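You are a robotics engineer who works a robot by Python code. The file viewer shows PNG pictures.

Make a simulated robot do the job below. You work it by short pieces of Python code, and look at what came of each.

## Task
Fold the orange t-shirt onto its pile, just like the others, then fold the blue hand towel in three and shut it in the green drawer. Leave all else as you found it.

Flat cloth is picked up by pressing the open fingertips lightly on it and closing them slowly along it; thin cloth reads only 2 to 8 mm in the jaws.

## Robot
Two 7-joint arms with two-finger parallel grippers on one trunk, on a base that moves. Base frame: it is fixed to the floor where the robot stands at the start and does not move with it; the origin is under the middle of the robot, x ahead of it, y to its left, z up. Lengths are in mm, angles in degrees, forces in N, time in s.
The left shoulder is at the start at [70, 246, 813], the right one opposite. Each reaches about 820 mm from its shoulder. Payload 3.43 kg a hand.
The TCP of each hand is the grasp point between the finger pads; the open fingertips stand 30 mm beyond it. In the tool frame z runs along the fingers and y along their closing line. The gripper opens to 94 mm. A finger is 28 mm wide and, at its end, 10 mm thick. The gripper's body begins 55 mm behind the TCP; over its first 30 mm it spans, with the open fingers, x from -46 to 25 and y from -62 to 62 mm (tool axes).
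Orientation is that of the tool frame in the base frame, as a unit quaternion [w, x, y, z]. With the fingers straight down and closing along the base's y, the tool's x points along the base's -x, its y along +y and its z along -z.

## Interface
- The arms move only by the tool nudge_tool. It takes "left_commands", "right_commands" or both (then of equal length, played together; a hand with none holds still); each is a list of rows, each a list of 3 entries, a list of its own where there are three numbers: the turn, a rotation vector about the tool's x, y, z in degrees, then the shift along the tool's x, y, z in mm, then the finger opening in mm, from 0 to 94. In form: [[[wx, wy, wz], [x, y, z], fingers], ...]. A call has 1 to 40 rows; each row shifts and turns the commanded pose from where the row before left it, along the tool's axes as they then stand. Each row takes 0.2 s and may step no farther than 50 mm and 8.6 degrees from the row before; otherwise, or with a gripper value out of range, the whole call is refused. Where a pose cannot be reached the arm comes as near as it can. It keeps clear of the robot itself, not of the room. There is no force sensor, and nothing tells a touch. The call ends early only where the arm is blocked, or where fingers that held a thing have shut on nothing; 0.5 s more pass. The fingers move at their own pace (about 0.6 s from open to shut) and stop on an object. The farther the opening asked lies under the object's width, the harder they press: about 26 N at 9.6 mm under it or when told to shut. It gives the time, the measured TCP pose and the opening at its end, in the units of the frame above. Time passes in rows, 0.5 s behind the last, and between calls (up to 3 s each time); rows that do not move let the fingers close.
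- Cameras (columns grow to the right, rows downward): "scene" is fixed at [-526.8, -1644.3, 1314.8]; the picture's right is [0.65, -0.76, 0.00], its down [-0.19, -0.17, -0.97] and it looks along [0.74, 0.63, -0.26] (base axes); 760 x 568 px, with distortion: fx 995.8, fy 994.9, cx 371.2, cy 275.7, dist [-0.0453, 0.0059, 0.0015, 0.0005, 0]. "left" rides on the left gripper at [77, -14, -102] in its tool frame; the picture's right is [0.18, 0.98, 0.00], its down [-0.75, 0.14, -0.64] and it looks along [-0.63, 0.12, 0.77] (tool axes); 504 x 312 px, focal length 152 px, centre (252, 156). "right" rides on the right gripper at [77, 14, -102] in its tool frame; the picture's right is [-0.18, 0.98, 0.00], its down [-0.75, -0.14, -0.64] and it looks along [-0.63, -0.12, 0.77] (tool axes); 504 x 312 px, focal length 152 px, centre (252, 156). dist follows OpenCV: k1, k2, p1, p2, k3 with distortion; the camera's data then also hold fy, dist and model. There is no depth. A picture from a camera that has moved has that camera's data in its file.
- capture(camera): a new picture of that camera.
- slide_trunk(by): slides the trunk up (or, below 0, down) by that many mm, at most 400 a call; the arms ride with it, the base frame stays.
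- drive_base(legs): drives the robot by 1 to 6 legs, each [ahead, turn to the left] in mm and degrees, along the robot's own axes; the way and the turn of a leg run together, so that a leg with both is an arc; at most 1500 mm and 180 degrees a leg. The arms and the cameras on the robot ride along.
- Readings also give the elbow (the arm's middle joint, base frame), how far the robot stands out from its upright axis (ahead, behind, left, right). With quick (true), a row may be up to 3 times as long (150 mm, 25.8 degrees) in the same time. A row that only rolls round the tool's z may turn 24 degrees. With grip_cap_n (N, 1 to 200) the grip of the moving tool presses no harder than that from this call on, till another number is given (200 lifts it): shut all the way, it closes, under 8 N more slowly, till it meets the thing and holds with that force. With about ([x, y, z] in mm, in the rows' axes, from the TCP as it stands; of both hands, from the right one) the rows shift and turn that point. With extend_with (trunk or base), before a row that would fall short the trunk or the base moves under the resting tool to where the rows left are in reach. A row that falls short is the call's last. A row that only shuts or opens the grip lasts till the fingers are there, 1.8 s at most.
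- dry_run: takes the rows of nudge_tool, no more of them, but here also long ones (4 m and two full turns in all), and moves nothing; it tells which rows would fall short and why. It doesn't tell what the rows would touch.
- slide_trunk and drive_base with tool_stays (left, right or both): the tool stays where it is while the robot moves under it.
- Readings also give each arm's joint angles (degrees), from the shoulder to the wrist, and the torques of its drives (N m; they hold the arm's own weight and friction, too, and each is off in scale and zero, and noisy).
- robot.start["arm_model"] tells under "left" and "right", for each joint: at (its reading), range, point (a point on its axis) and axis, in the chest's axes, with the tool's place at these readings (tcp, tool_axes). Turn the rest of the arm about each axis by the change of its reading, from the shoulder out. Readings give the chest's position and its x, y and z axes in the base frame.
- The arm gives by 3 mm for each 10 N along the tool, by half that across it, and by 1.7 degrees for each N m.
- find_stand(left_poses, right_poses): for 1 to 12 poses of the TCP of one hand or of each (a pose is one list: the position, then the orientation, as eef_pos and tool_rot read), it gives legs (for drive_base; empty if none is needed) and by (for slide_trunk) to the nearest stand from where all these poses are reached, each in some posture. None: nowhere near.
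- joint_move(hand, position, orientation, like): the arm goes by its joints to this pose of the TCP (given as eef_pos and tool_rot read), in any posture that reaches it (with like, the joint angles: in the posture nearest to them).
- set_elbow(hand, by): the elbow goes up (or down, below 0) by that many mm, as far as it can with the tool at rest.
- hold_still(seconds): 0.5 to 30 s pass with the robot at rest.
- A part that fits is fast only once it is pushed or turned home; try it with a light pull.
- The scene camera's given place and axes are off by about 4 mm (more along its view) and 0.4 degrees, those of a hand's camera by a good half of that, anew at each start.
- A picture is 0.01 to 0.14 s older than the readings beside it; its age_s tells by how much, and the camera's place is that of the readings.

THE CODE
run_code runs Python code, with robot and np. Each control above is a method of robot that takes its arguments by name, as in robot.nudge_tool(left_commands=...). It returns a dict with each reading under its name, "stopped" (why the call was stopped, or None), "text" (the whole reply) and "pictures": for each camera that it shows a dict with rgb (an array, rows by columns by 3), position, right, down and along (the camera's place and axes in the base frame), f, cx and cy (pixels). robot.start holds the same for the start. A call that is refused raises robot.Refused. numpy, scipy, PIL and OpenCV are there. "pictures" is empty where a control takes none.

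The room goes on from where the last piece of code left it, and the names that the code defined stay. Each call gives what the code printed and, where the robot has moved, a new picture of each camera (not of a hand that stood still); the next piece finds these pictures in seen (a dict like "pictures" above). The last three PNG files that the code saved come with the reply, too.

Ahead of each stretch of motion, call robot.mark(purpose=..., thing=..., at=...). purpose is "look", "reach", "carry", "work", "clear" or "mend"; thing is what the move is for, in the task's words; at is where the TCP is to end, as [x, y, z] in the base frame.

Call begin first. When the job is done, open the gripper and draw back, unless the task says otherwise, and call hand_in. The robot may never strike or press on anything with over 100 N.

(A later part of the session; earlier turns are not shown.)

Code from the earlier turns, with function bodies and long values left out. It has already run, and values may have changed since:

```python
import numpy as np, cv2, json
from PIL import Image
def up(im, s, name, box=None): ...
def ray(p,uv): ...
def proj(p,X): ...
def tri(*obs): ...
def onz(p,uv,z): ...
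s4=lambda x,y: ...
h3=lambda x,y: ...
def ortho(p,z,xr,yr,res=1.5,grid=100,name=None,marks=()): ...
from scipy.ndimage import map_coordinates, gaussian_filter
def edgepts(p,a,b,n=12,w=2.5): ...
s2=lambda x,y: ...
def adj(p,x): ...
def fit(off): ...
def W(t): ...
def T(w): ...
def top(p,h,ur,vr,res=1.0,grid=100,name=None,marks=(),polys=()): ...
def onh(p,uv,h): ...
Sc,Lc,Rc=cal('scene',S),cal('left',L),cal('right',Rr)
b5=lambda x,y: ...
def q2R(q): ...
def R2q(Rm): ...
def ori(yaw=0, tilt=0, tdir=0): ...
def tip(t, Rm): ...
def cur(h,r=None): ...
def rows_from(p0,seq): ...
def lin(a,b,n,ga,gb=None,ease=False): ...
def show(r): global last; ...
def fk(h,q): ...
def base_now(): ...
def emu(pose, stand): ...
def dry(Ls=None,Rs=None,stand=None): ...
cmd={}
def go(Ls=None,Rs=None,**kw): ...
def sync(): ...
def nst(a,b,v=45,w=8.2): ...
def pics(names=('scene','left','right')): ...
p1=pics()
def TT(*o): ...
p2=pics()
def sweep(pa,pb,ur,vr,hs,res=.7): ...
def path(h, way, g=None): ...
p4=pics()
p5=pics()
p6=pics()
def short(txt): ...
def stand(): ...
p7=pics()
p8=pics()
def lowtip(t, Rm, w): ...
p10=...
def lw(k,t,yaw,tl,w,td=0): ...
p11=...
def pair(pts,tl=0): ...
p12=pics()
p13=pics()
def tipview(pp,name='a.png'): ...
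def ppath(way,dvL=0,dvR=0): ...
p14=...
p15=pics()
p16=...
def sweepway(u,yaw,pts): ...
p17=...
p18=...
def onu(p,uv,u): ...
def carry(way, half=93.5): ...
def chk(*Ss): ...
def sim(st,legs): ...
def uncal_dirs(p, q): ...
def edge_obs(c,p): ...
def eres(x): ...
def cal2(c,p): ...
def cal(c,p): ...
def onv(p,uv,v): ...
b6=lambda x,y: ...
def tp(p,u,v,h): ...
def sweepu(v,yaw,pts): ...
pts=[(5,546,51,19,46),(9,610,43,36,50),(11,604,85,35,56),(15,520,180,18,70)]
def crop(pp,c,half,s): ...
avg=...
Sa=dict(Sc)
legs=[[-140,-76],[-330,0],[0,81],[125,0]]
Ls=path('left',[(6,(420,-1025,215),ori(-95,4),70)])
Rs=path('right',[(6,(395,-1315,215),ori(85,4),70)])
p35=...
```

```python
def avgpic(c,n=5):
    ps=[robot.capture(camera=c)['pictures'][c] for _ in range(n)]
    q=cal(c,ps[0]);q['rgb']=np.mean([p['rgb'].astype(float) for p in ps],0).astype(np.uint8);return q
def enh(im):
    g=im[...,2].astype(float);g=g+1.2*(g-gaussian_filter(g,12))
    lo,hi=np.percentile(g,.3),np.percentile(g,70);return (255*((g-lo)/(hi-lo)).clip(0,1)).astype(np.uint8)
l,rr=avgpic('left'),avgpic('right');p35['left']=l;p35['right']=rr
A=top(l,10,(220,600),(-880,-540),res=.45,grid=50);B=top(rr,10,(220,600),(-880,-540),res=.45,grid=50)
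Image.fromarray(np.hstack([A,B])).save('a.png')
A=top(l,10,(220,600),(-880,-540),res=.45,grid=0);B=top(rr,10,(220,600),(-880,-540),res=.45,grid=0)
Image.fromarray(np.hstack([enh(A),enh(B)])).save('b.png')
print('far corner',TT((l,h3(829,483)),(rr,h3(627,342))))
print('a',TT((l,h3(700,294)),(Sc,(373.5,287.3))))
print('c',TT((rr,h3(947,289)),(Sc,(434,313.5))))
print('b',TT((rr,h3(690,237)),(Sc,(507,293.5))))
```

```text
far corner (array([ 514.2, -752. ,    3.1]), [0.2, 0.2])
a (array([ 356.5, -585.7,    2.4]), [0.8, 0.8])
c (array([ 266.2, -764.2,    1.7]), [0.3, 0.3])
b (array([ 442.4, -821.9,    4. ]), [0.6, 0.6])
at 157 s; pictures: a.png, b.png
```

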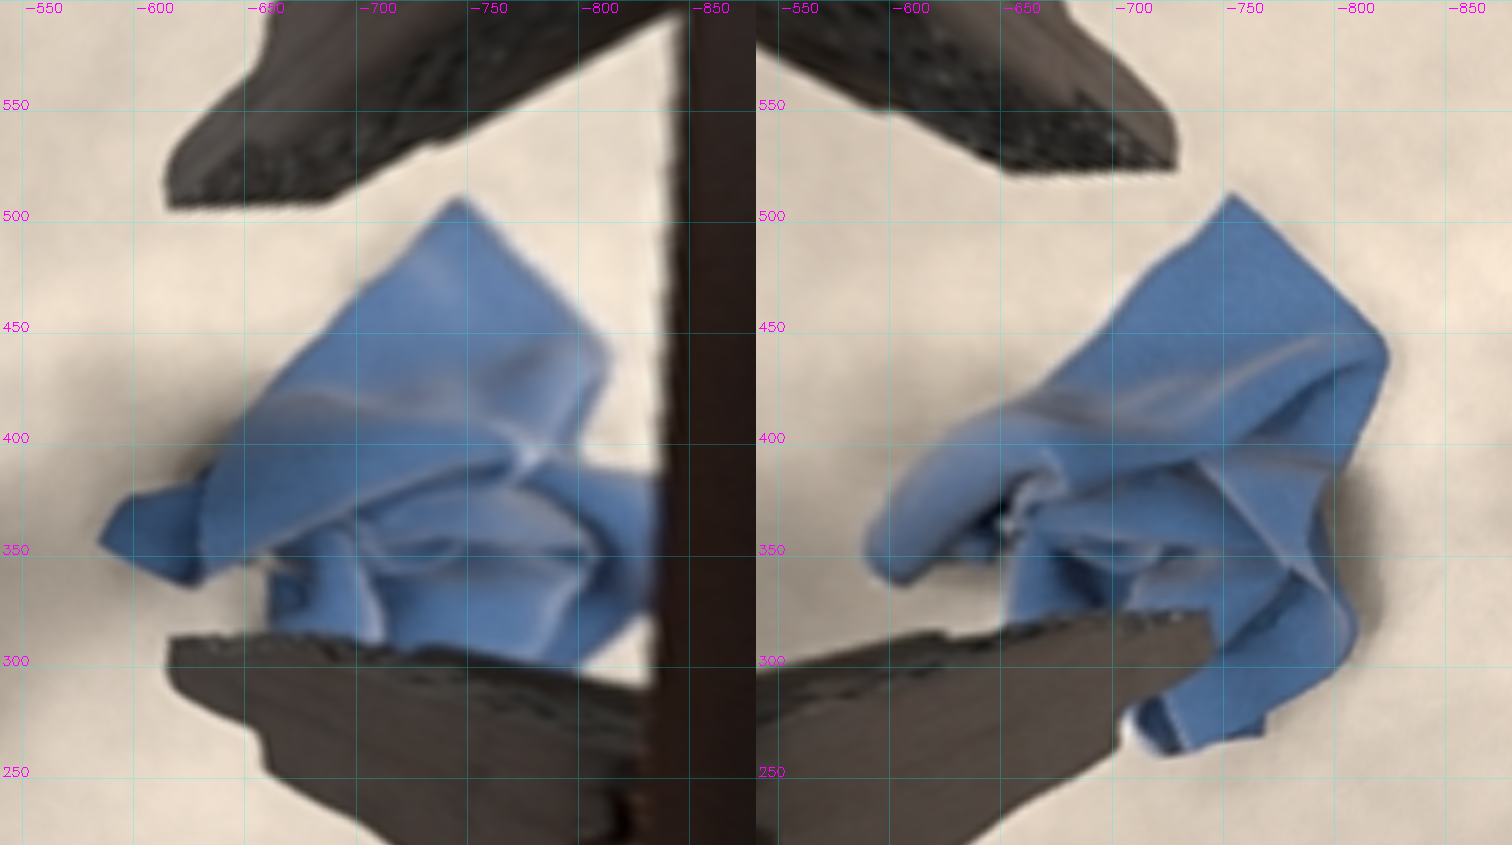

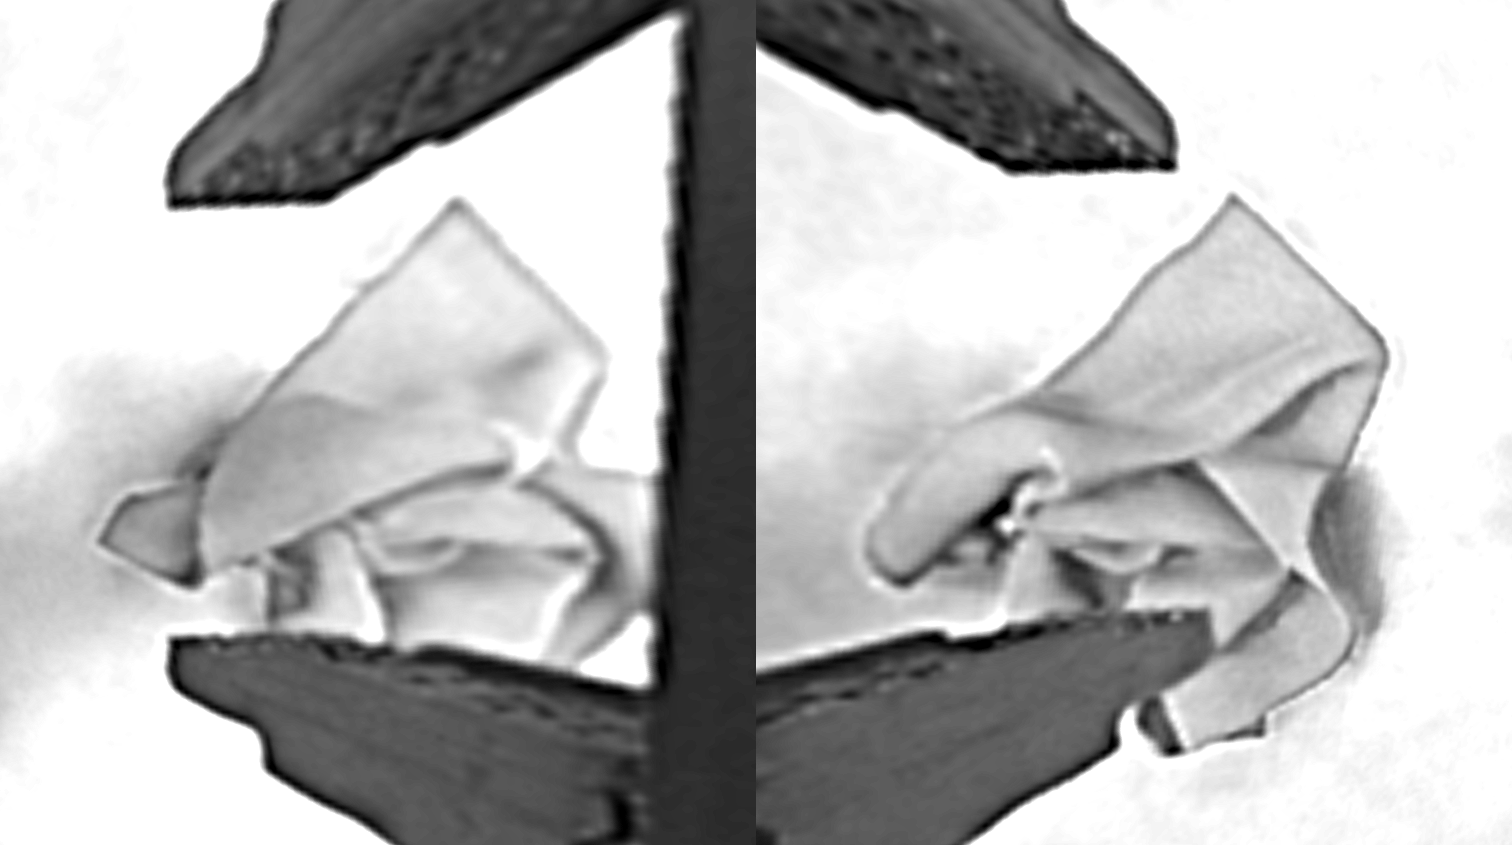

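```python
Ls=path('left',[(8,(362,-600,55),ori(-100,0),60)]);Rs=path('right',[(8,(477,-760,55),ori(134,0),52)])
if chk(Ls,Rs):
    robot.mark(purpose='reach',thing='blue hand towel',at=list(map(float,Rs[-1][0])))
    r=go(Ls,Rs);p36={c:avgpic(c,3) for c in('left','right','scene')}
    A=top(p36['left'],3,(280,450),(-700,-540),res=.22,grid=25);B=top(p36['right'],3,(390,560),(-850,-690),res=.22,grid=25)
    Image.fromarray(np.hstack([A,B])).save('a.png')
    up(p36['left']['rgb'],6,'b.png',(160,50,350,190))
```

```text
left max step 21.8 1.6; right max step 25.0 5.3; every row is in reach
t 160.2 stopped None base [327.5, -582.1, 10.8] chest z 1101.9 out [720.0, 270.0, 340.0, 370.0]
left tip [ 363.4 -599.3   53.5] grip 60.2 elbow [ 155. -347.  349.] q [106.6, 8.5, 65.4, 72.5, -40.5, -89.4, -18.6] tq [18.39, 0.06, 6.65, -2.85, 0.08, 0.22, 0.2]
right tip [ 479.3 -759.5   53.6] grip 52.4 elbow [ 178. -903.  233.] q [78.2, 14.5, 117.3, 47.2, -72.4, -123.5, -61.1] tq [19.29, 0.18, 5.31, 3.52, -0.02, 0.0, 0.03]
left err(table axes) [ 1.5  0.7 -1.5] deg [0.  0.2 0.1]
right err(table axes) [ 2.4  0.6 -1.4] deg [-0.2  0.1  0.2]
at 160 s; pictures: scene, right, left, a.png, b.png
```

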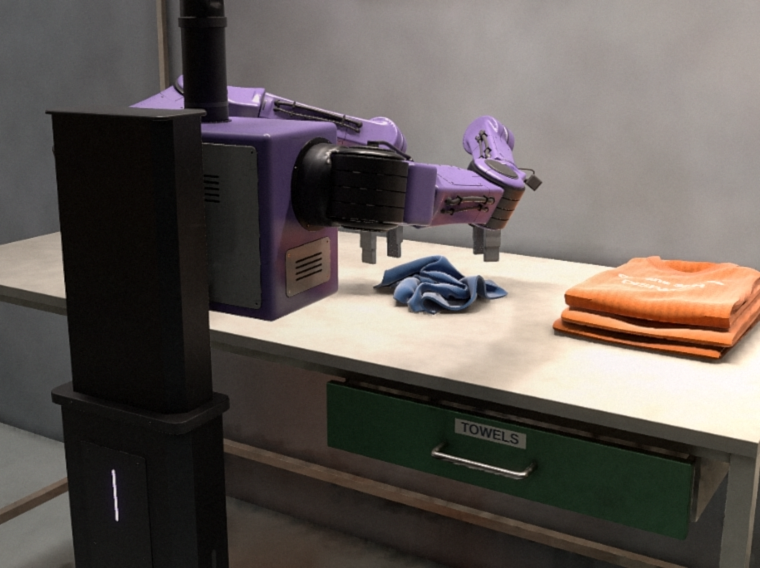

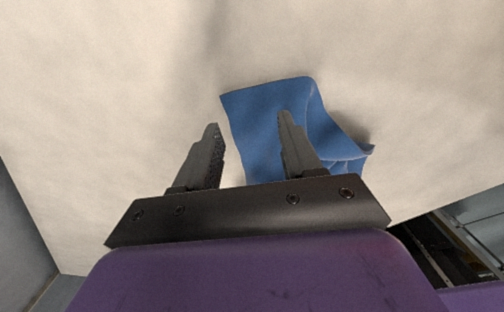

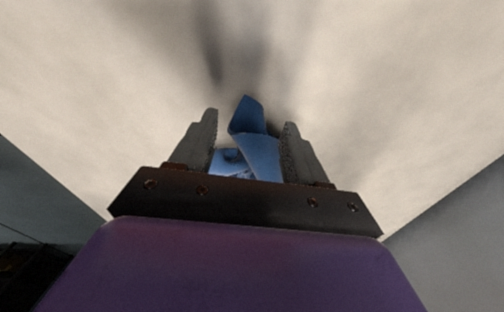

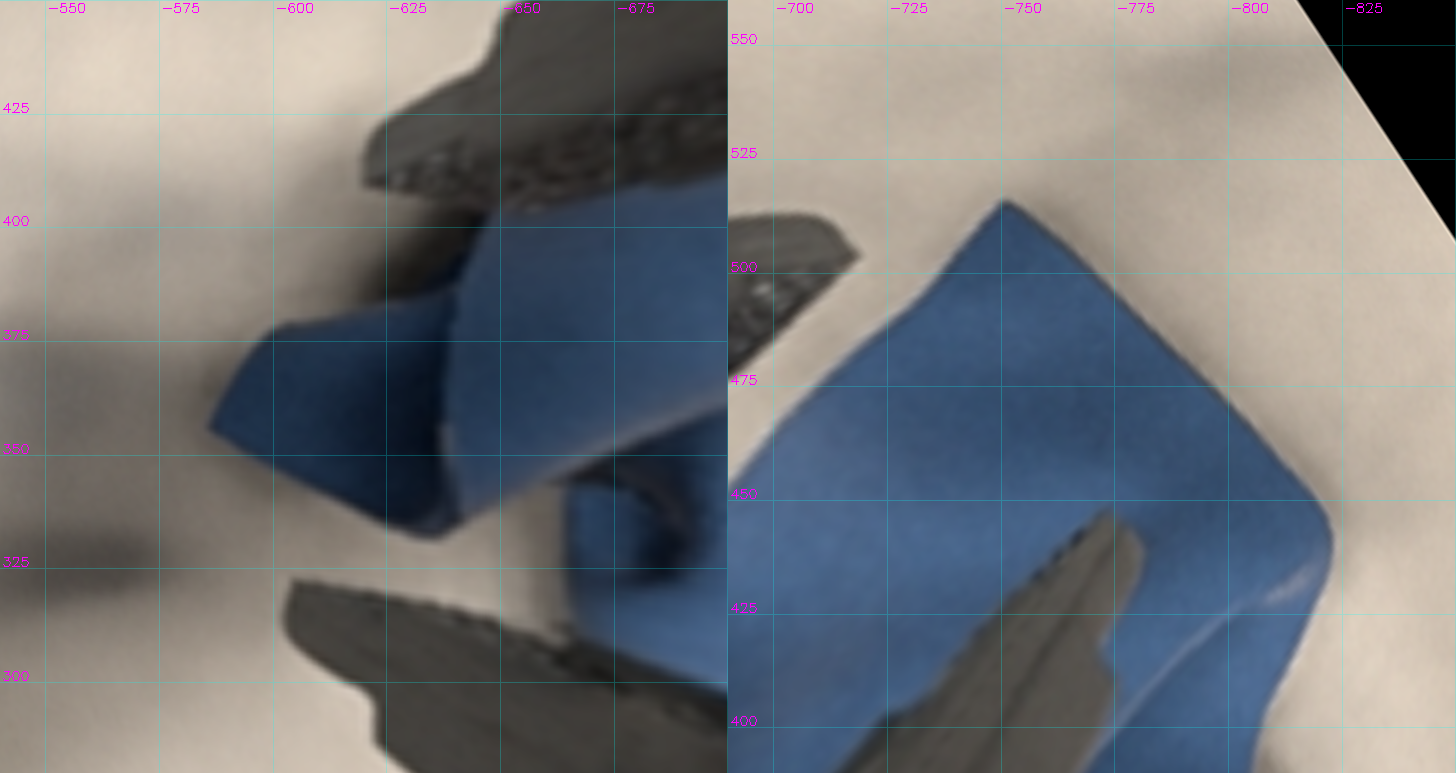

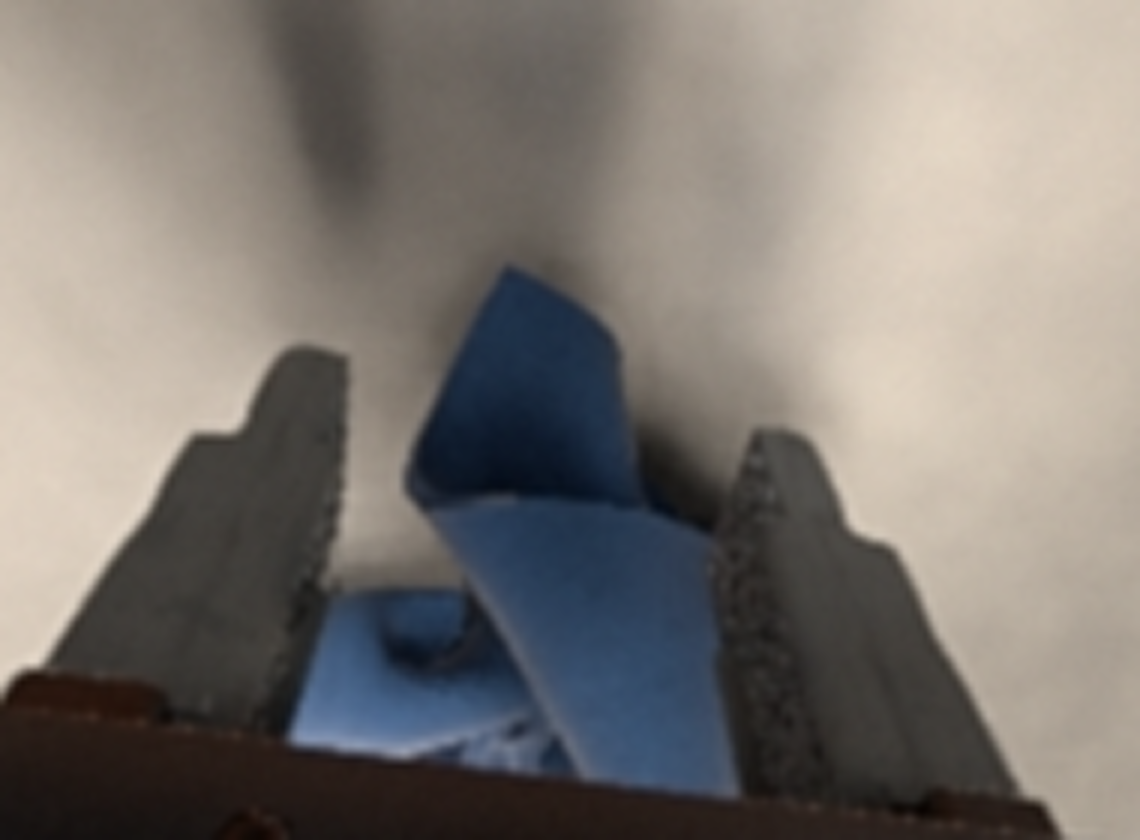

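```python
for h in('left','right'): cmd[h]=(cur(h)[0]-[0,0,.3],cmd[h][1],cmd[h][2])
c6=lambda x,y:((x+.5)/6-.5+160,(y+.5)/6-.5+50)
for q in[(440,505),(510,497),(570,500),(640,508),(710,535)]:
    print(q,[TT((p36['left'],c6(*q)),(Sc,s)) for s in[(384.7,270.7),(383.5,277)]])
l12=cal2('left',p12['left'])
for q in[(430,503),(510,497),(570,500),(640,508)]:
    o,d=ray(p36['left'],c6(*q));print(q,[(h,onh(p36['left'],c6(*q),h)[:2].tolist(),((proj(l12,W(onh(p36['left'],c6(*q),h)))-[364,0]+.5)*5).round().tolist()) for h in(20,30,40,50)])
```

```text
(440, 505) [(array([ 344.7, -616.5,   41.2]), [0.3, 0.3]), (array([ 341.6, -619.4,   31.4]), [3.0, 3.0])]
(510, 497) [(array([ 355.8, -612.9,   39.5]), [2.7, 2.7]), (array([ 353.4, -615.4,   29.7]), [6.2, 6.2])]
(570, 500) [(array([ 364.9, -610.6,   38.9]), [5.9, 5.9]), (array([ 363. , -613.1,   29.1]), [9.6, 9.6])]
(640, 508) [(array([ 375.4, -608.3,   38.7]), [10.0, 10.0]), (array([ 374. , -610.5,   29. ]), [14.0, 14.0])]
(710, 535) [(array([ 384.7, -607.5,   40.3]), [15.5, 15.5]), (array([ 383.8, -609.6,   30.8]), [19.7, 19.7])]
(430, 503) [(20, [340.0, -629.0], [362.0, 456.0]), (30, [341.0, -623.0], [393.0, 461.0]), (40, [343.0, -617.0], [434.0, 461.0]), (50, [344.0, -610.0], [470.0, 466.0])]
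(510, 497) [(20, [356.0, -627.0], [442.0, 356.0]), (30, [357.0, -621.0], [482.0, 354.0]), (40, [357.0, -615.0], [520.0, 360.0]), (50, [358.0, -609.0], [573.0, 358.0])]
(570, 500) [(20, [369.0, -628.0], [531.0, 265.0]), (30, [369.0, -622.0], [573.0, 264.0]), (40, [368.0, -616.0], [613.0, 272.0]), (50, [368.0, -610.0], [669.0, 271.0])]
(640, 508) [(20, [384.0, -630.0], [655.0, 146.0]), (30, [382.0, -623.0], [687.0, 153.0]), (40, [381.0, -617.0], [739.0, 152.0]), (50, [380.0, -611.0], [801.0, 151.0])]
at 160 s; pictures: none, as the robot has not moved
```

```python
Ls=path('left',[(3,(361,-600,14),ori(-94,0),56),(5,(361,-601,-4),ori(-94,0))]);Rs=path('right',[(3,(478,-759,14),ori(134,0),52),(5,(478,-759,-4),ori(134,0))])
if chk(Ls,Rs):
    robot.mark(purpose='reach',thing='blue hand towel',at=list(map(float,Rs[-1][0])))
    r=go(Ls,Rs);p37=pics();tipview(p37)
```

```text
left max step 14.8 2.0; right max step 14.8 0.0; every row is in reach
t 161.9 stopped None base [327.5, -582.1, 10.7] chest z 1101.4 out [720.0, 270.0, 330.0, 370.0]
left tip [ 360.1 -601.3   -3.4] grip 57.2 elbow [ 161. -354.  322.] q [101.6, 7.0, 62.6, 71.7, -45.9, -82.9, -14.1] tq [17.92, 0.09, 6.41, -2.22, 0.0, 0.35, 0.13]
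right tip [ 477.2 -759.5   -0.8] grip 52.4 elbow [ 174. -901.  206.] q [72.9, 14.1, 117.5, 46.5, -79.4, -116.2, -65.9] tq [15.73, -1.25, 3.79, 2.48, 0.11, 0.26, -0.01]
left err(table axes) [-0.8 -0.3  0.6] deg [0.  0.2 0.2]
right err(table axes) [-0.8 -0.4  3.2] deg [-0.3  0.   0.3]
at 162 s; pictures: scene, right, left, a.png
```

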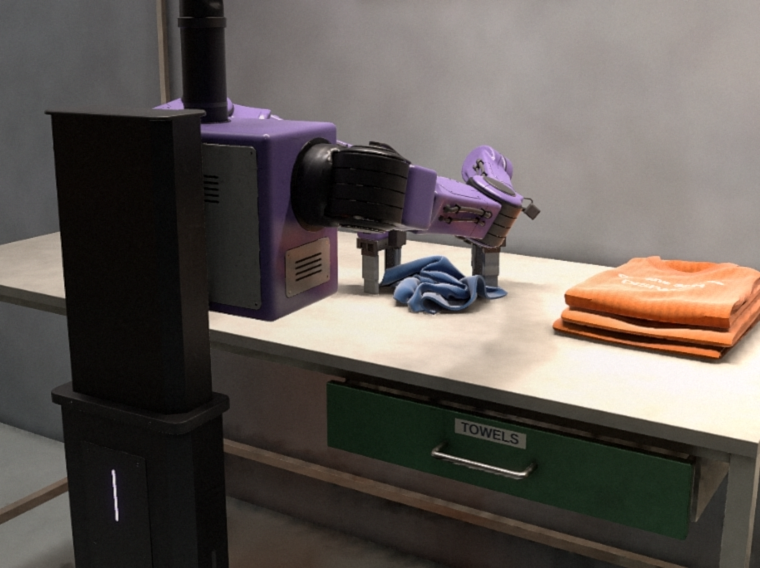

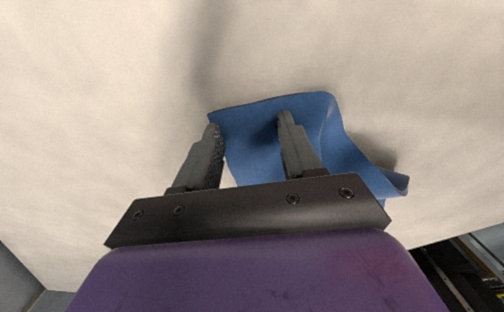

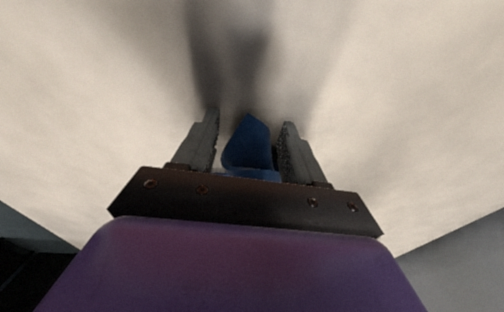

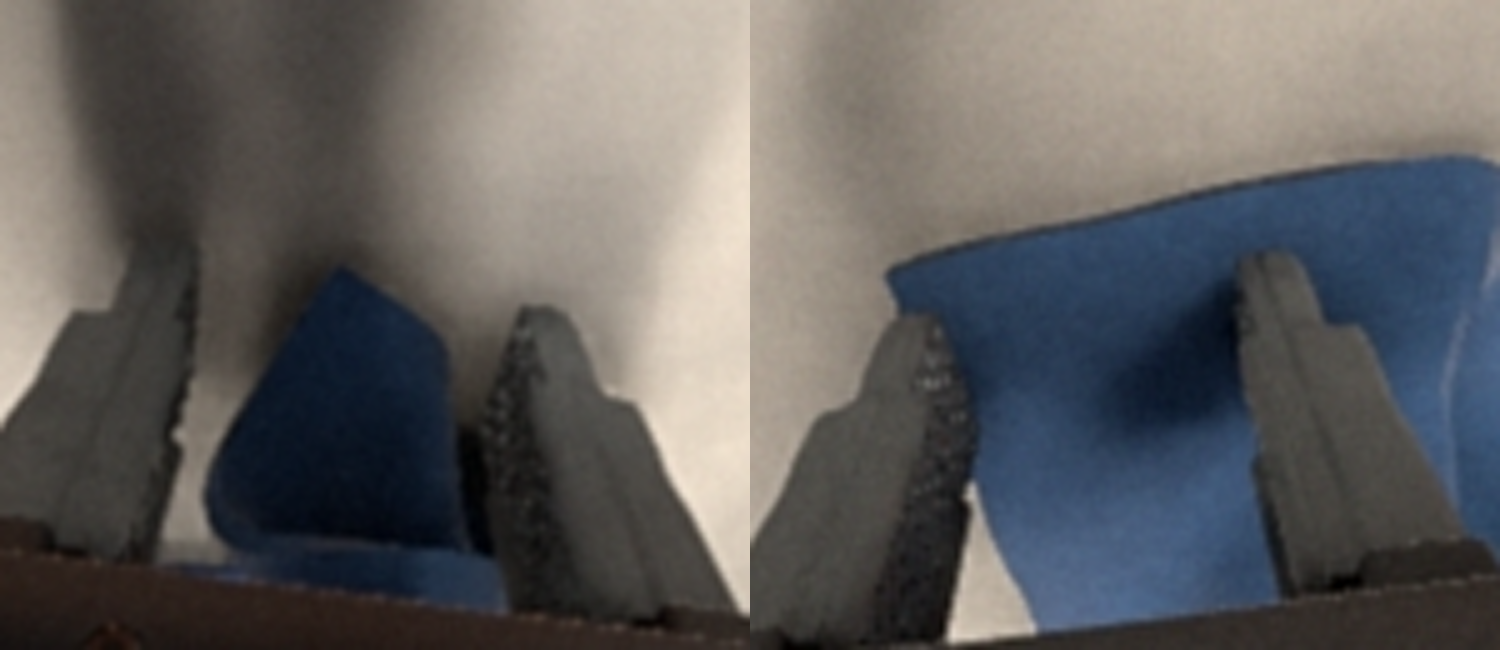

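```python
Ls=path('left',[(8,(362,-603,-4.2),ori(-94,0),0),(9,(362,-603,-4.2),ori(-94,0),0)]);Rs=path('right',[(8,(467,-770,-3.5),ori(134,0),0),(9,(467,-770,-3.5),ori(134,0),0)])
robot.mark(purpose='work',thing='blue hand towel',at=list(map(float,Rs[-1][0])))
r=go(Ls,Rs);p38=pics();tipview(p38);up(p38['scene']['rgb'],8,'b.png',(345,220,525,330))
```

```text
t 169.7 stopped None base [327.5, -582.1, 10.8] chest z 1101.3 out [710.0, 270.0, 330.0, 390.0]
left tip [ 362.1 -603.4   -3.2] grip 5.1 elbow [ 161. -356.  322.] q [101.5, 6.5, 62.5, 71.0, -45.8, -82.8, -14.3] tq [17.37, -0.61, 6.31, -2.41, 0.11, 0.28, 0.1]
right tip [ 466.3 -769.5    0. ] grip 6.2 elbow [ 168. -924.  201.] q [71.5, 18.8, 117.0, 53.8, -77.0, -117.3, -63.1] tq [15.09, 0.58, 4.19, 2.24, -0.12, -0.14, 0.07]
left err(table axes) [ 0.1 -0.4  1. ] deg [0.  0.  0.2]
right err(table axes) [-0.8  0.4  3.5] deg [ 0.2 -0.2  0.3]
at 170 s; pictures: scene, right, left, a.png, b.png
```

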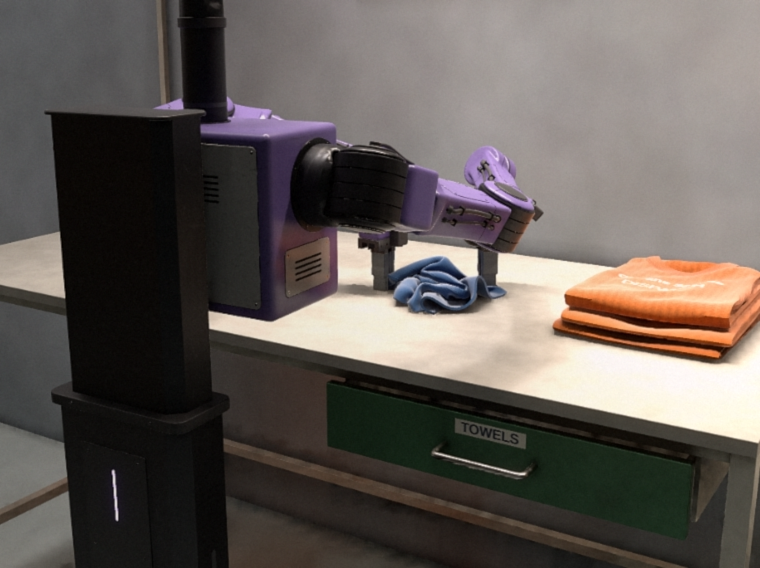

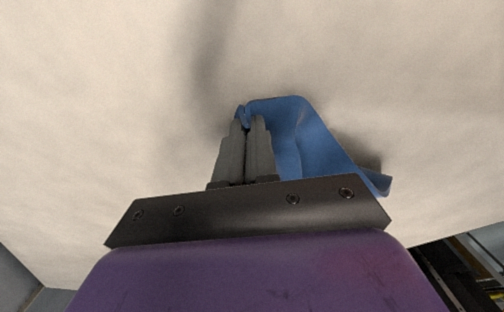

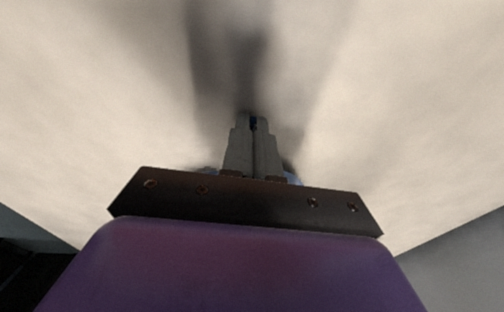

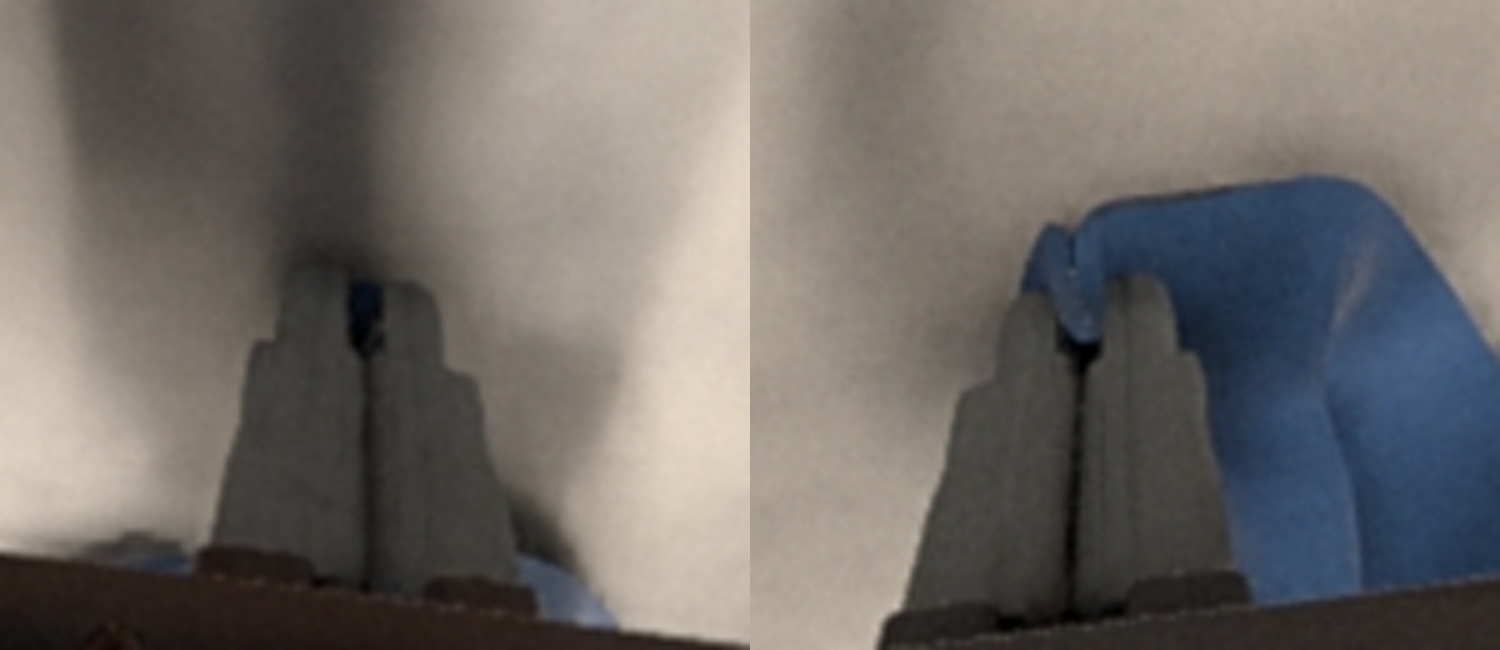

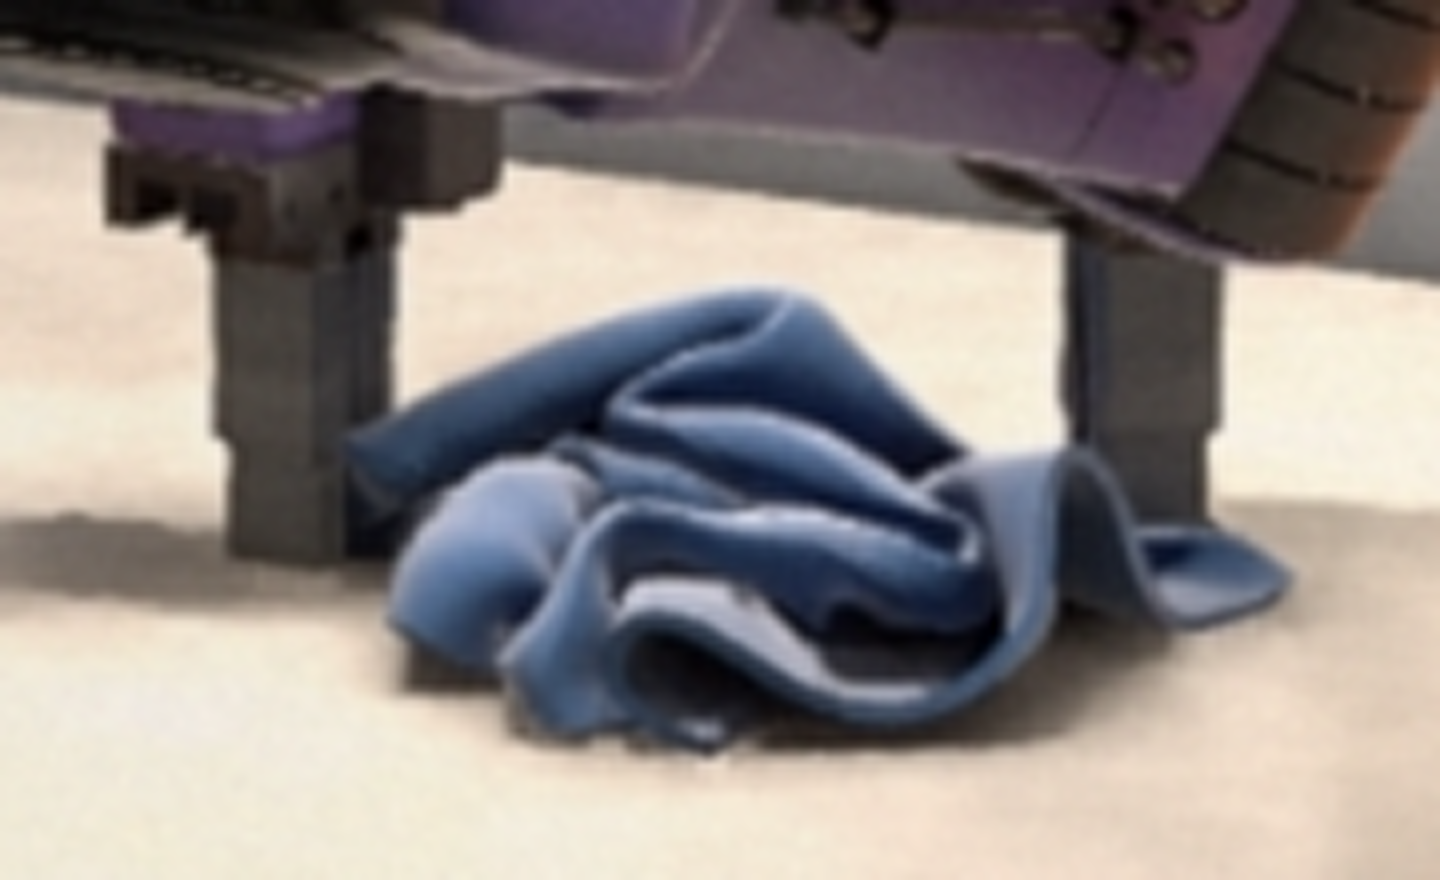

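```python
Ls=path('left',[(3,(368,-585,60),ori(-92,0)),(8,(390,-550,220),ori(-90,14)),(13,(400,-540,380),ori(-90,32))])
Rs=path('right',[(3,(455,-770,60),ori(125,0)),(8,(415,-765,220),ori(102,14)),(13,(400,-765,380),ori(90,32))])
if chk(Ls,Rs):
    robot.mark(purpose='work',thing='blue hand towel',at=list(map(float,Rs[-1][0])))
    r=go(Ls,Rs);p39=pics();up(p39['scene']['rgb'],3,'a.png',(280,0,620,340));up(p39['left']['rgb'],4,'b.png',(120,0,400,200));up(p39['right']['rgb'],4,'c.png',(120,0,400,200))
```

```text
left max step 34.8 3.6; right max step 35.5 5.4; every row is in reach
t 173.2 stopped None base [327.5, -582.1, 10.8] chest z 1102.3 out [600.0, 270.0, 390.0, 460.0]
left tip [ 401.  -540.7  379.9] grip 4.9 elbow [  68. -297.  481.] q [137.4, 19.3, 72.9, 76.2, -42.4, -97.6, -8.8] tq [15.56, 1.09, 5.7, -4.49, -0.47, 0.41, 0.23]
right tip [ 399.5 -765.7  380.8] grip 6.2 elbow [ 137. -996.  371.] q [108.6, 33.8, 114.3, 86.5, -52.2, -135.6, 11.0] tq [14.52, -0.77, 7.12, -1.21, -0.5, -0.07, 0.03]
left err(table axes) [ 1.  -0.7 -0.1] deg [-0.  -0.  -0.2]
right err(table axes) [-0.3 -0.8  0.9] deg [0.  0.3 0.3]
at 175 s; pictures: scene, right, left, a.png, b.png, c.png
```

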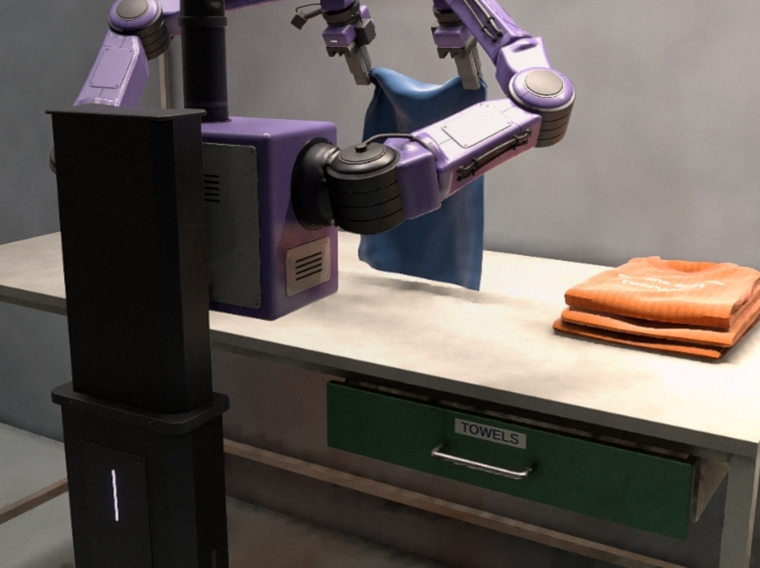

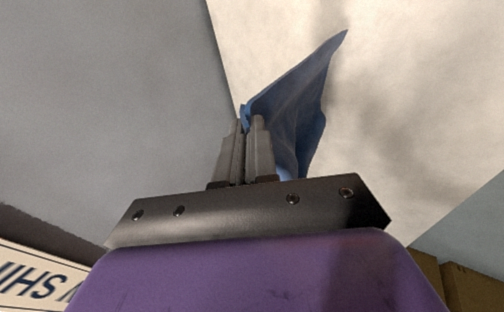

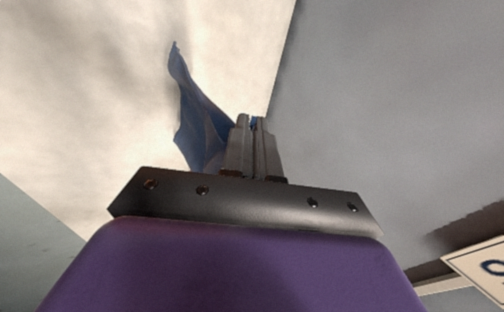

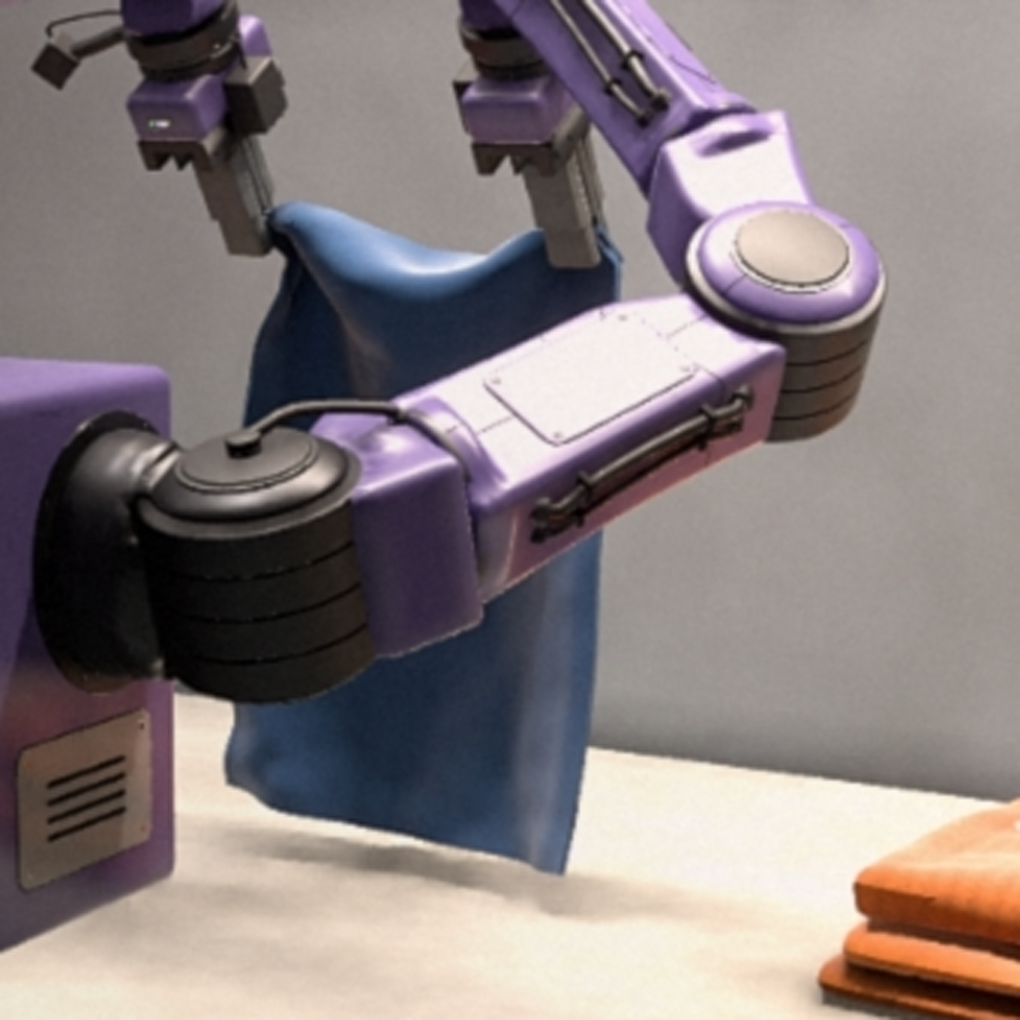

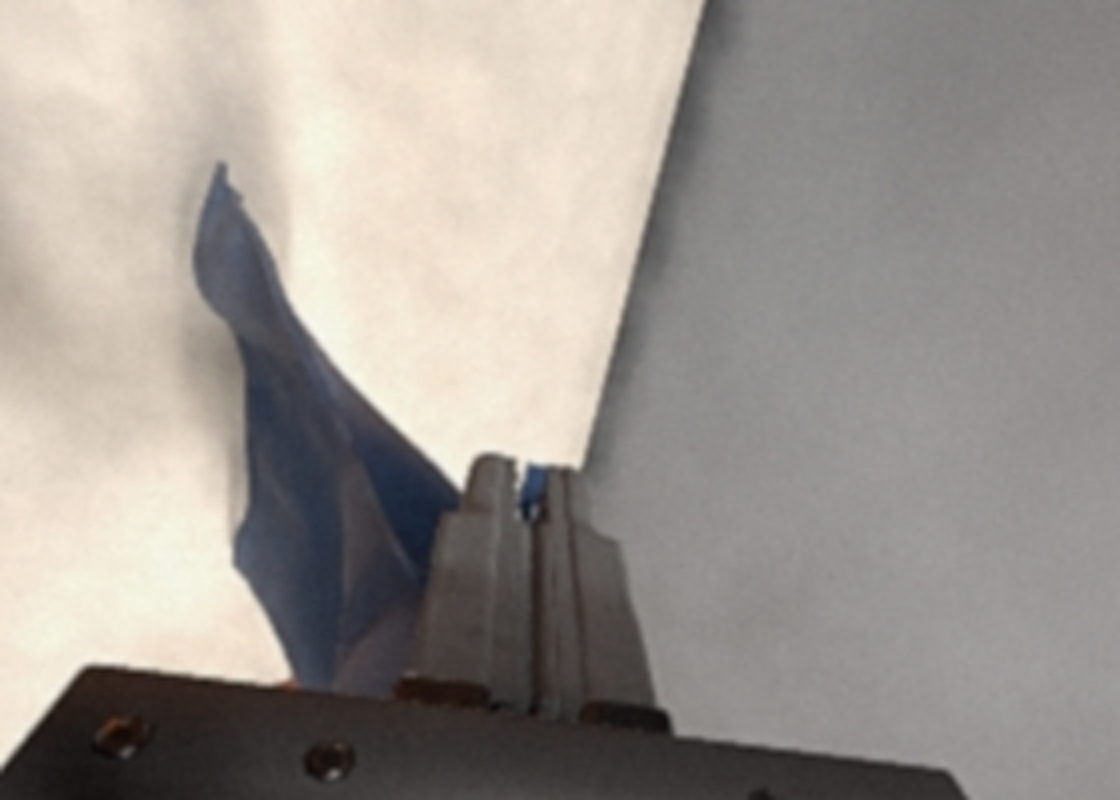

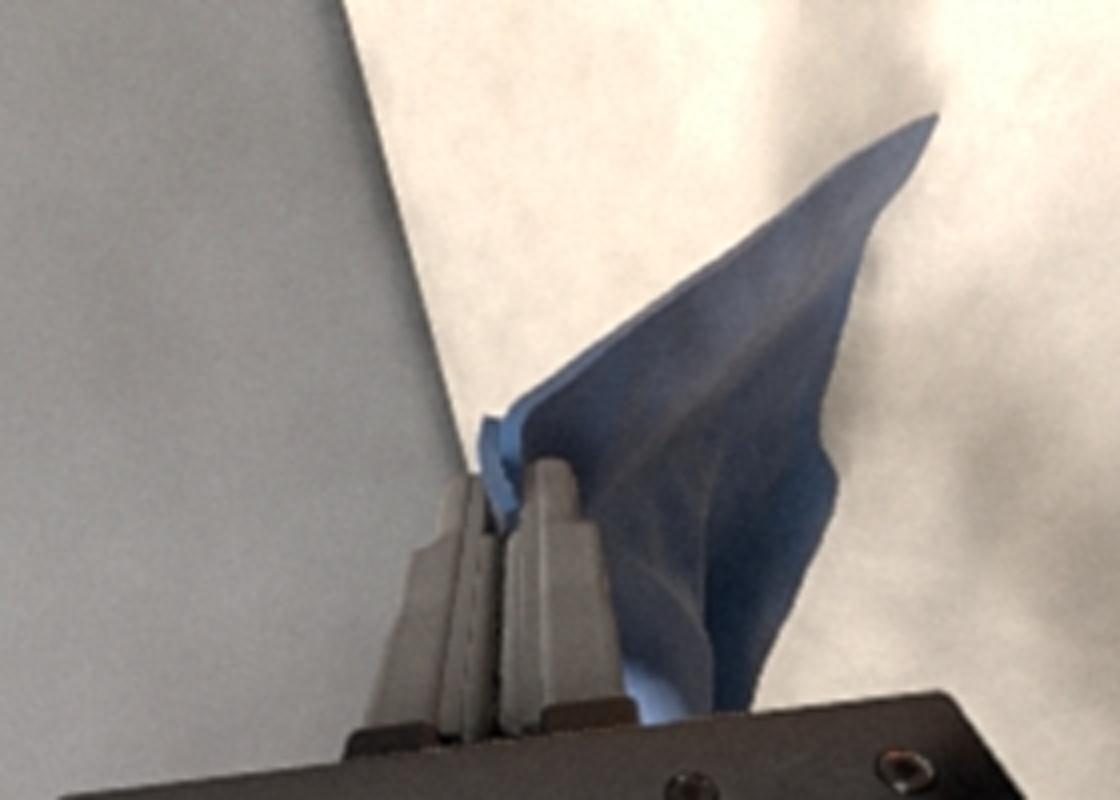

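```python
c4=lambda x,y:((x+.5)/4-.5+120,(y+.5)/4-.5)
s3=lambda x,y:((x+.5)/3-.5+280,(y+.5)/3-.5)
l,rr,s=p39['left'],p39['right'],p39['scene']
print('bottom right',TT((rr,c4(938,113)),(s,s3(563,874)),(l,c4(237,563))))
print('bottom left',TT((l,c4(222,162)),(s,s3(226,780))),TT((l,c4(222,162)),(s,s3(226,780)),(rr,c4(835,480))))
for h in('left','right'): print(proj(s,cur(h)[0]+30*cur(h)[1][:,2])*3-[840,0])
print('top edge',[onu(s,s3(*q),405) for q in[(290,203),(370,228),(460,252),(540,230),(620,250)]])
up(s['rgb'],9,'a.png',(335,30,495,130))
```

```text
bottom right (array([ 369.7, -790.3,   25.3]), [13.2, 13.5, 19.1])
bottom left (array([ 405.5, -517. ,   38.2]), [4.7, 4.7]) (array([ 394.6, -539.2,   22.5]), [23.6, 26.0, 40.8])
[257.13078029 249.25051929]
[582.326839   260.14704617]
top edge [array([ 405., -562.,  409.]), array([ 405., -619.,  395.]), array([ 405., -681.,  383.]), array([ 405., -734.,  398.]), array([ 405., -786.,  388.])]
at 175 s; pictures: a.png
```

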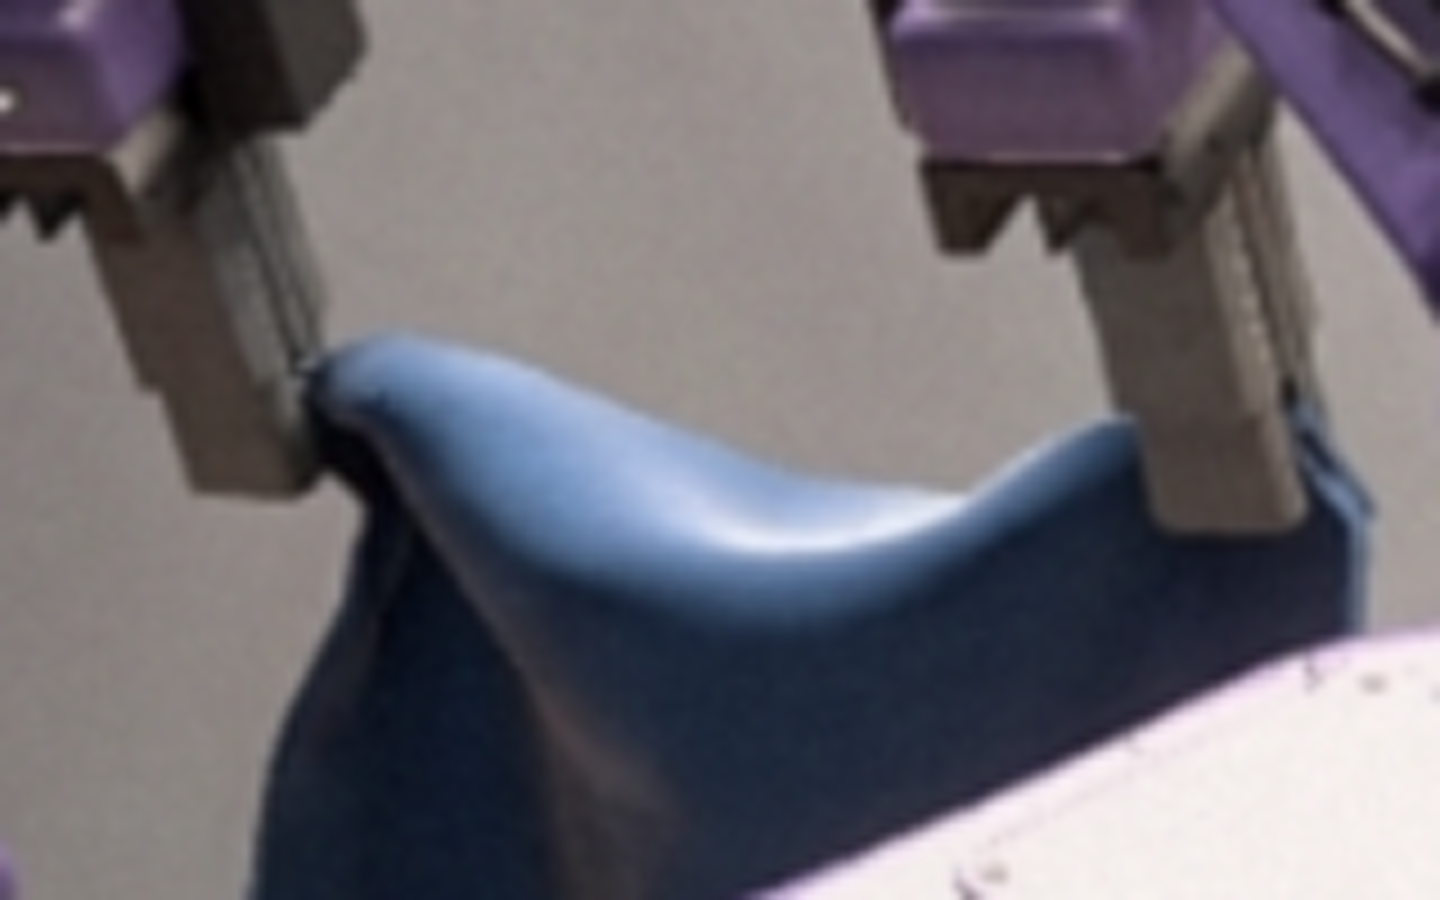

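```python
def two(way,yl=-90,yr=90):
    # (row,u,h,tilt,vL,vR[,grip])
    return (path('left',[(w[0],(w[1],w[4],w[2]),ori(yl,w[3]))+tuple(w[6:]) for w in way]),path('right',[(w[0],(w[1],w[5],w[2]),ori(yr,w[3]))+tuple(w[6:]) for w in way]))
Ls,Rs=two([(5,530,388,42,-487,-725),(7,545,380,42,-485,-725),(10,500,335,38,-485,-725),(14,400,255,28,-485,-725),(18,285,160,16,-485,-725),(22,185,70,6,-485,-725),(25,135,26,0,-485,-725)])
if chk(Ls,Rs):
    robot.mark(purpose='work',thing='blue hand towel',at=list(map(float,Rs[-1][0])))
    r=go(Ls,Rs);p40=pics();up(p40['scene']['rgb'],5,'a.png',(280,180,560,350))
    A=top(p40['left'],2,(50,600),(-820,-400),res=.6,grid=50);B=top(p40['right'],2,(50,600),(-820,-400),res=.6,grid=50)
    Image.fromarray(np.hstack([A,B])).save('b.png');top(p40['scene'],2,(50,600),(-820,-400),res=.6,grid=50,name='c.png')
```

```text
left max step 39.7 3.0; right max step 38.4 3.0; every row is in reach
t 183.4 stopped None base [327.5, -582.1, 10.8] chest z 1102.9 out [380.0, 270.0, 500.0, 510.0]
left tip [ 135.  -486.5   27.1] grip 4.9 elbow [  69. -189.  390.] q [123.2, 42.4, 53.1, 137.3, -61.0, -75.3, 13.8] tq [11.31, -2.39, 5.47, -1.13, 0.23, 0.19, 0.15]
right tip [ 134.2 -726.3   27.2] grip 5.1 elbow [  104. -1061.   225.] q [74.2, 49.6, 97.7, 138.4, -61.5, -116.1, 38.7] tq [10.45, -0.07, 6.28, 1.11, 0.22, -0.02, 0.05]
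left err(table axes) [ 0.1 -1.4  1.1] deg [-0.2  0.1 -0.2]
right err(table axes) [-0.8 -1.3  1.2] deg [ 0.1 -0.1  0. ]
at 183 s; pictures: scene, right, left, a.png, b.png, c.png
```

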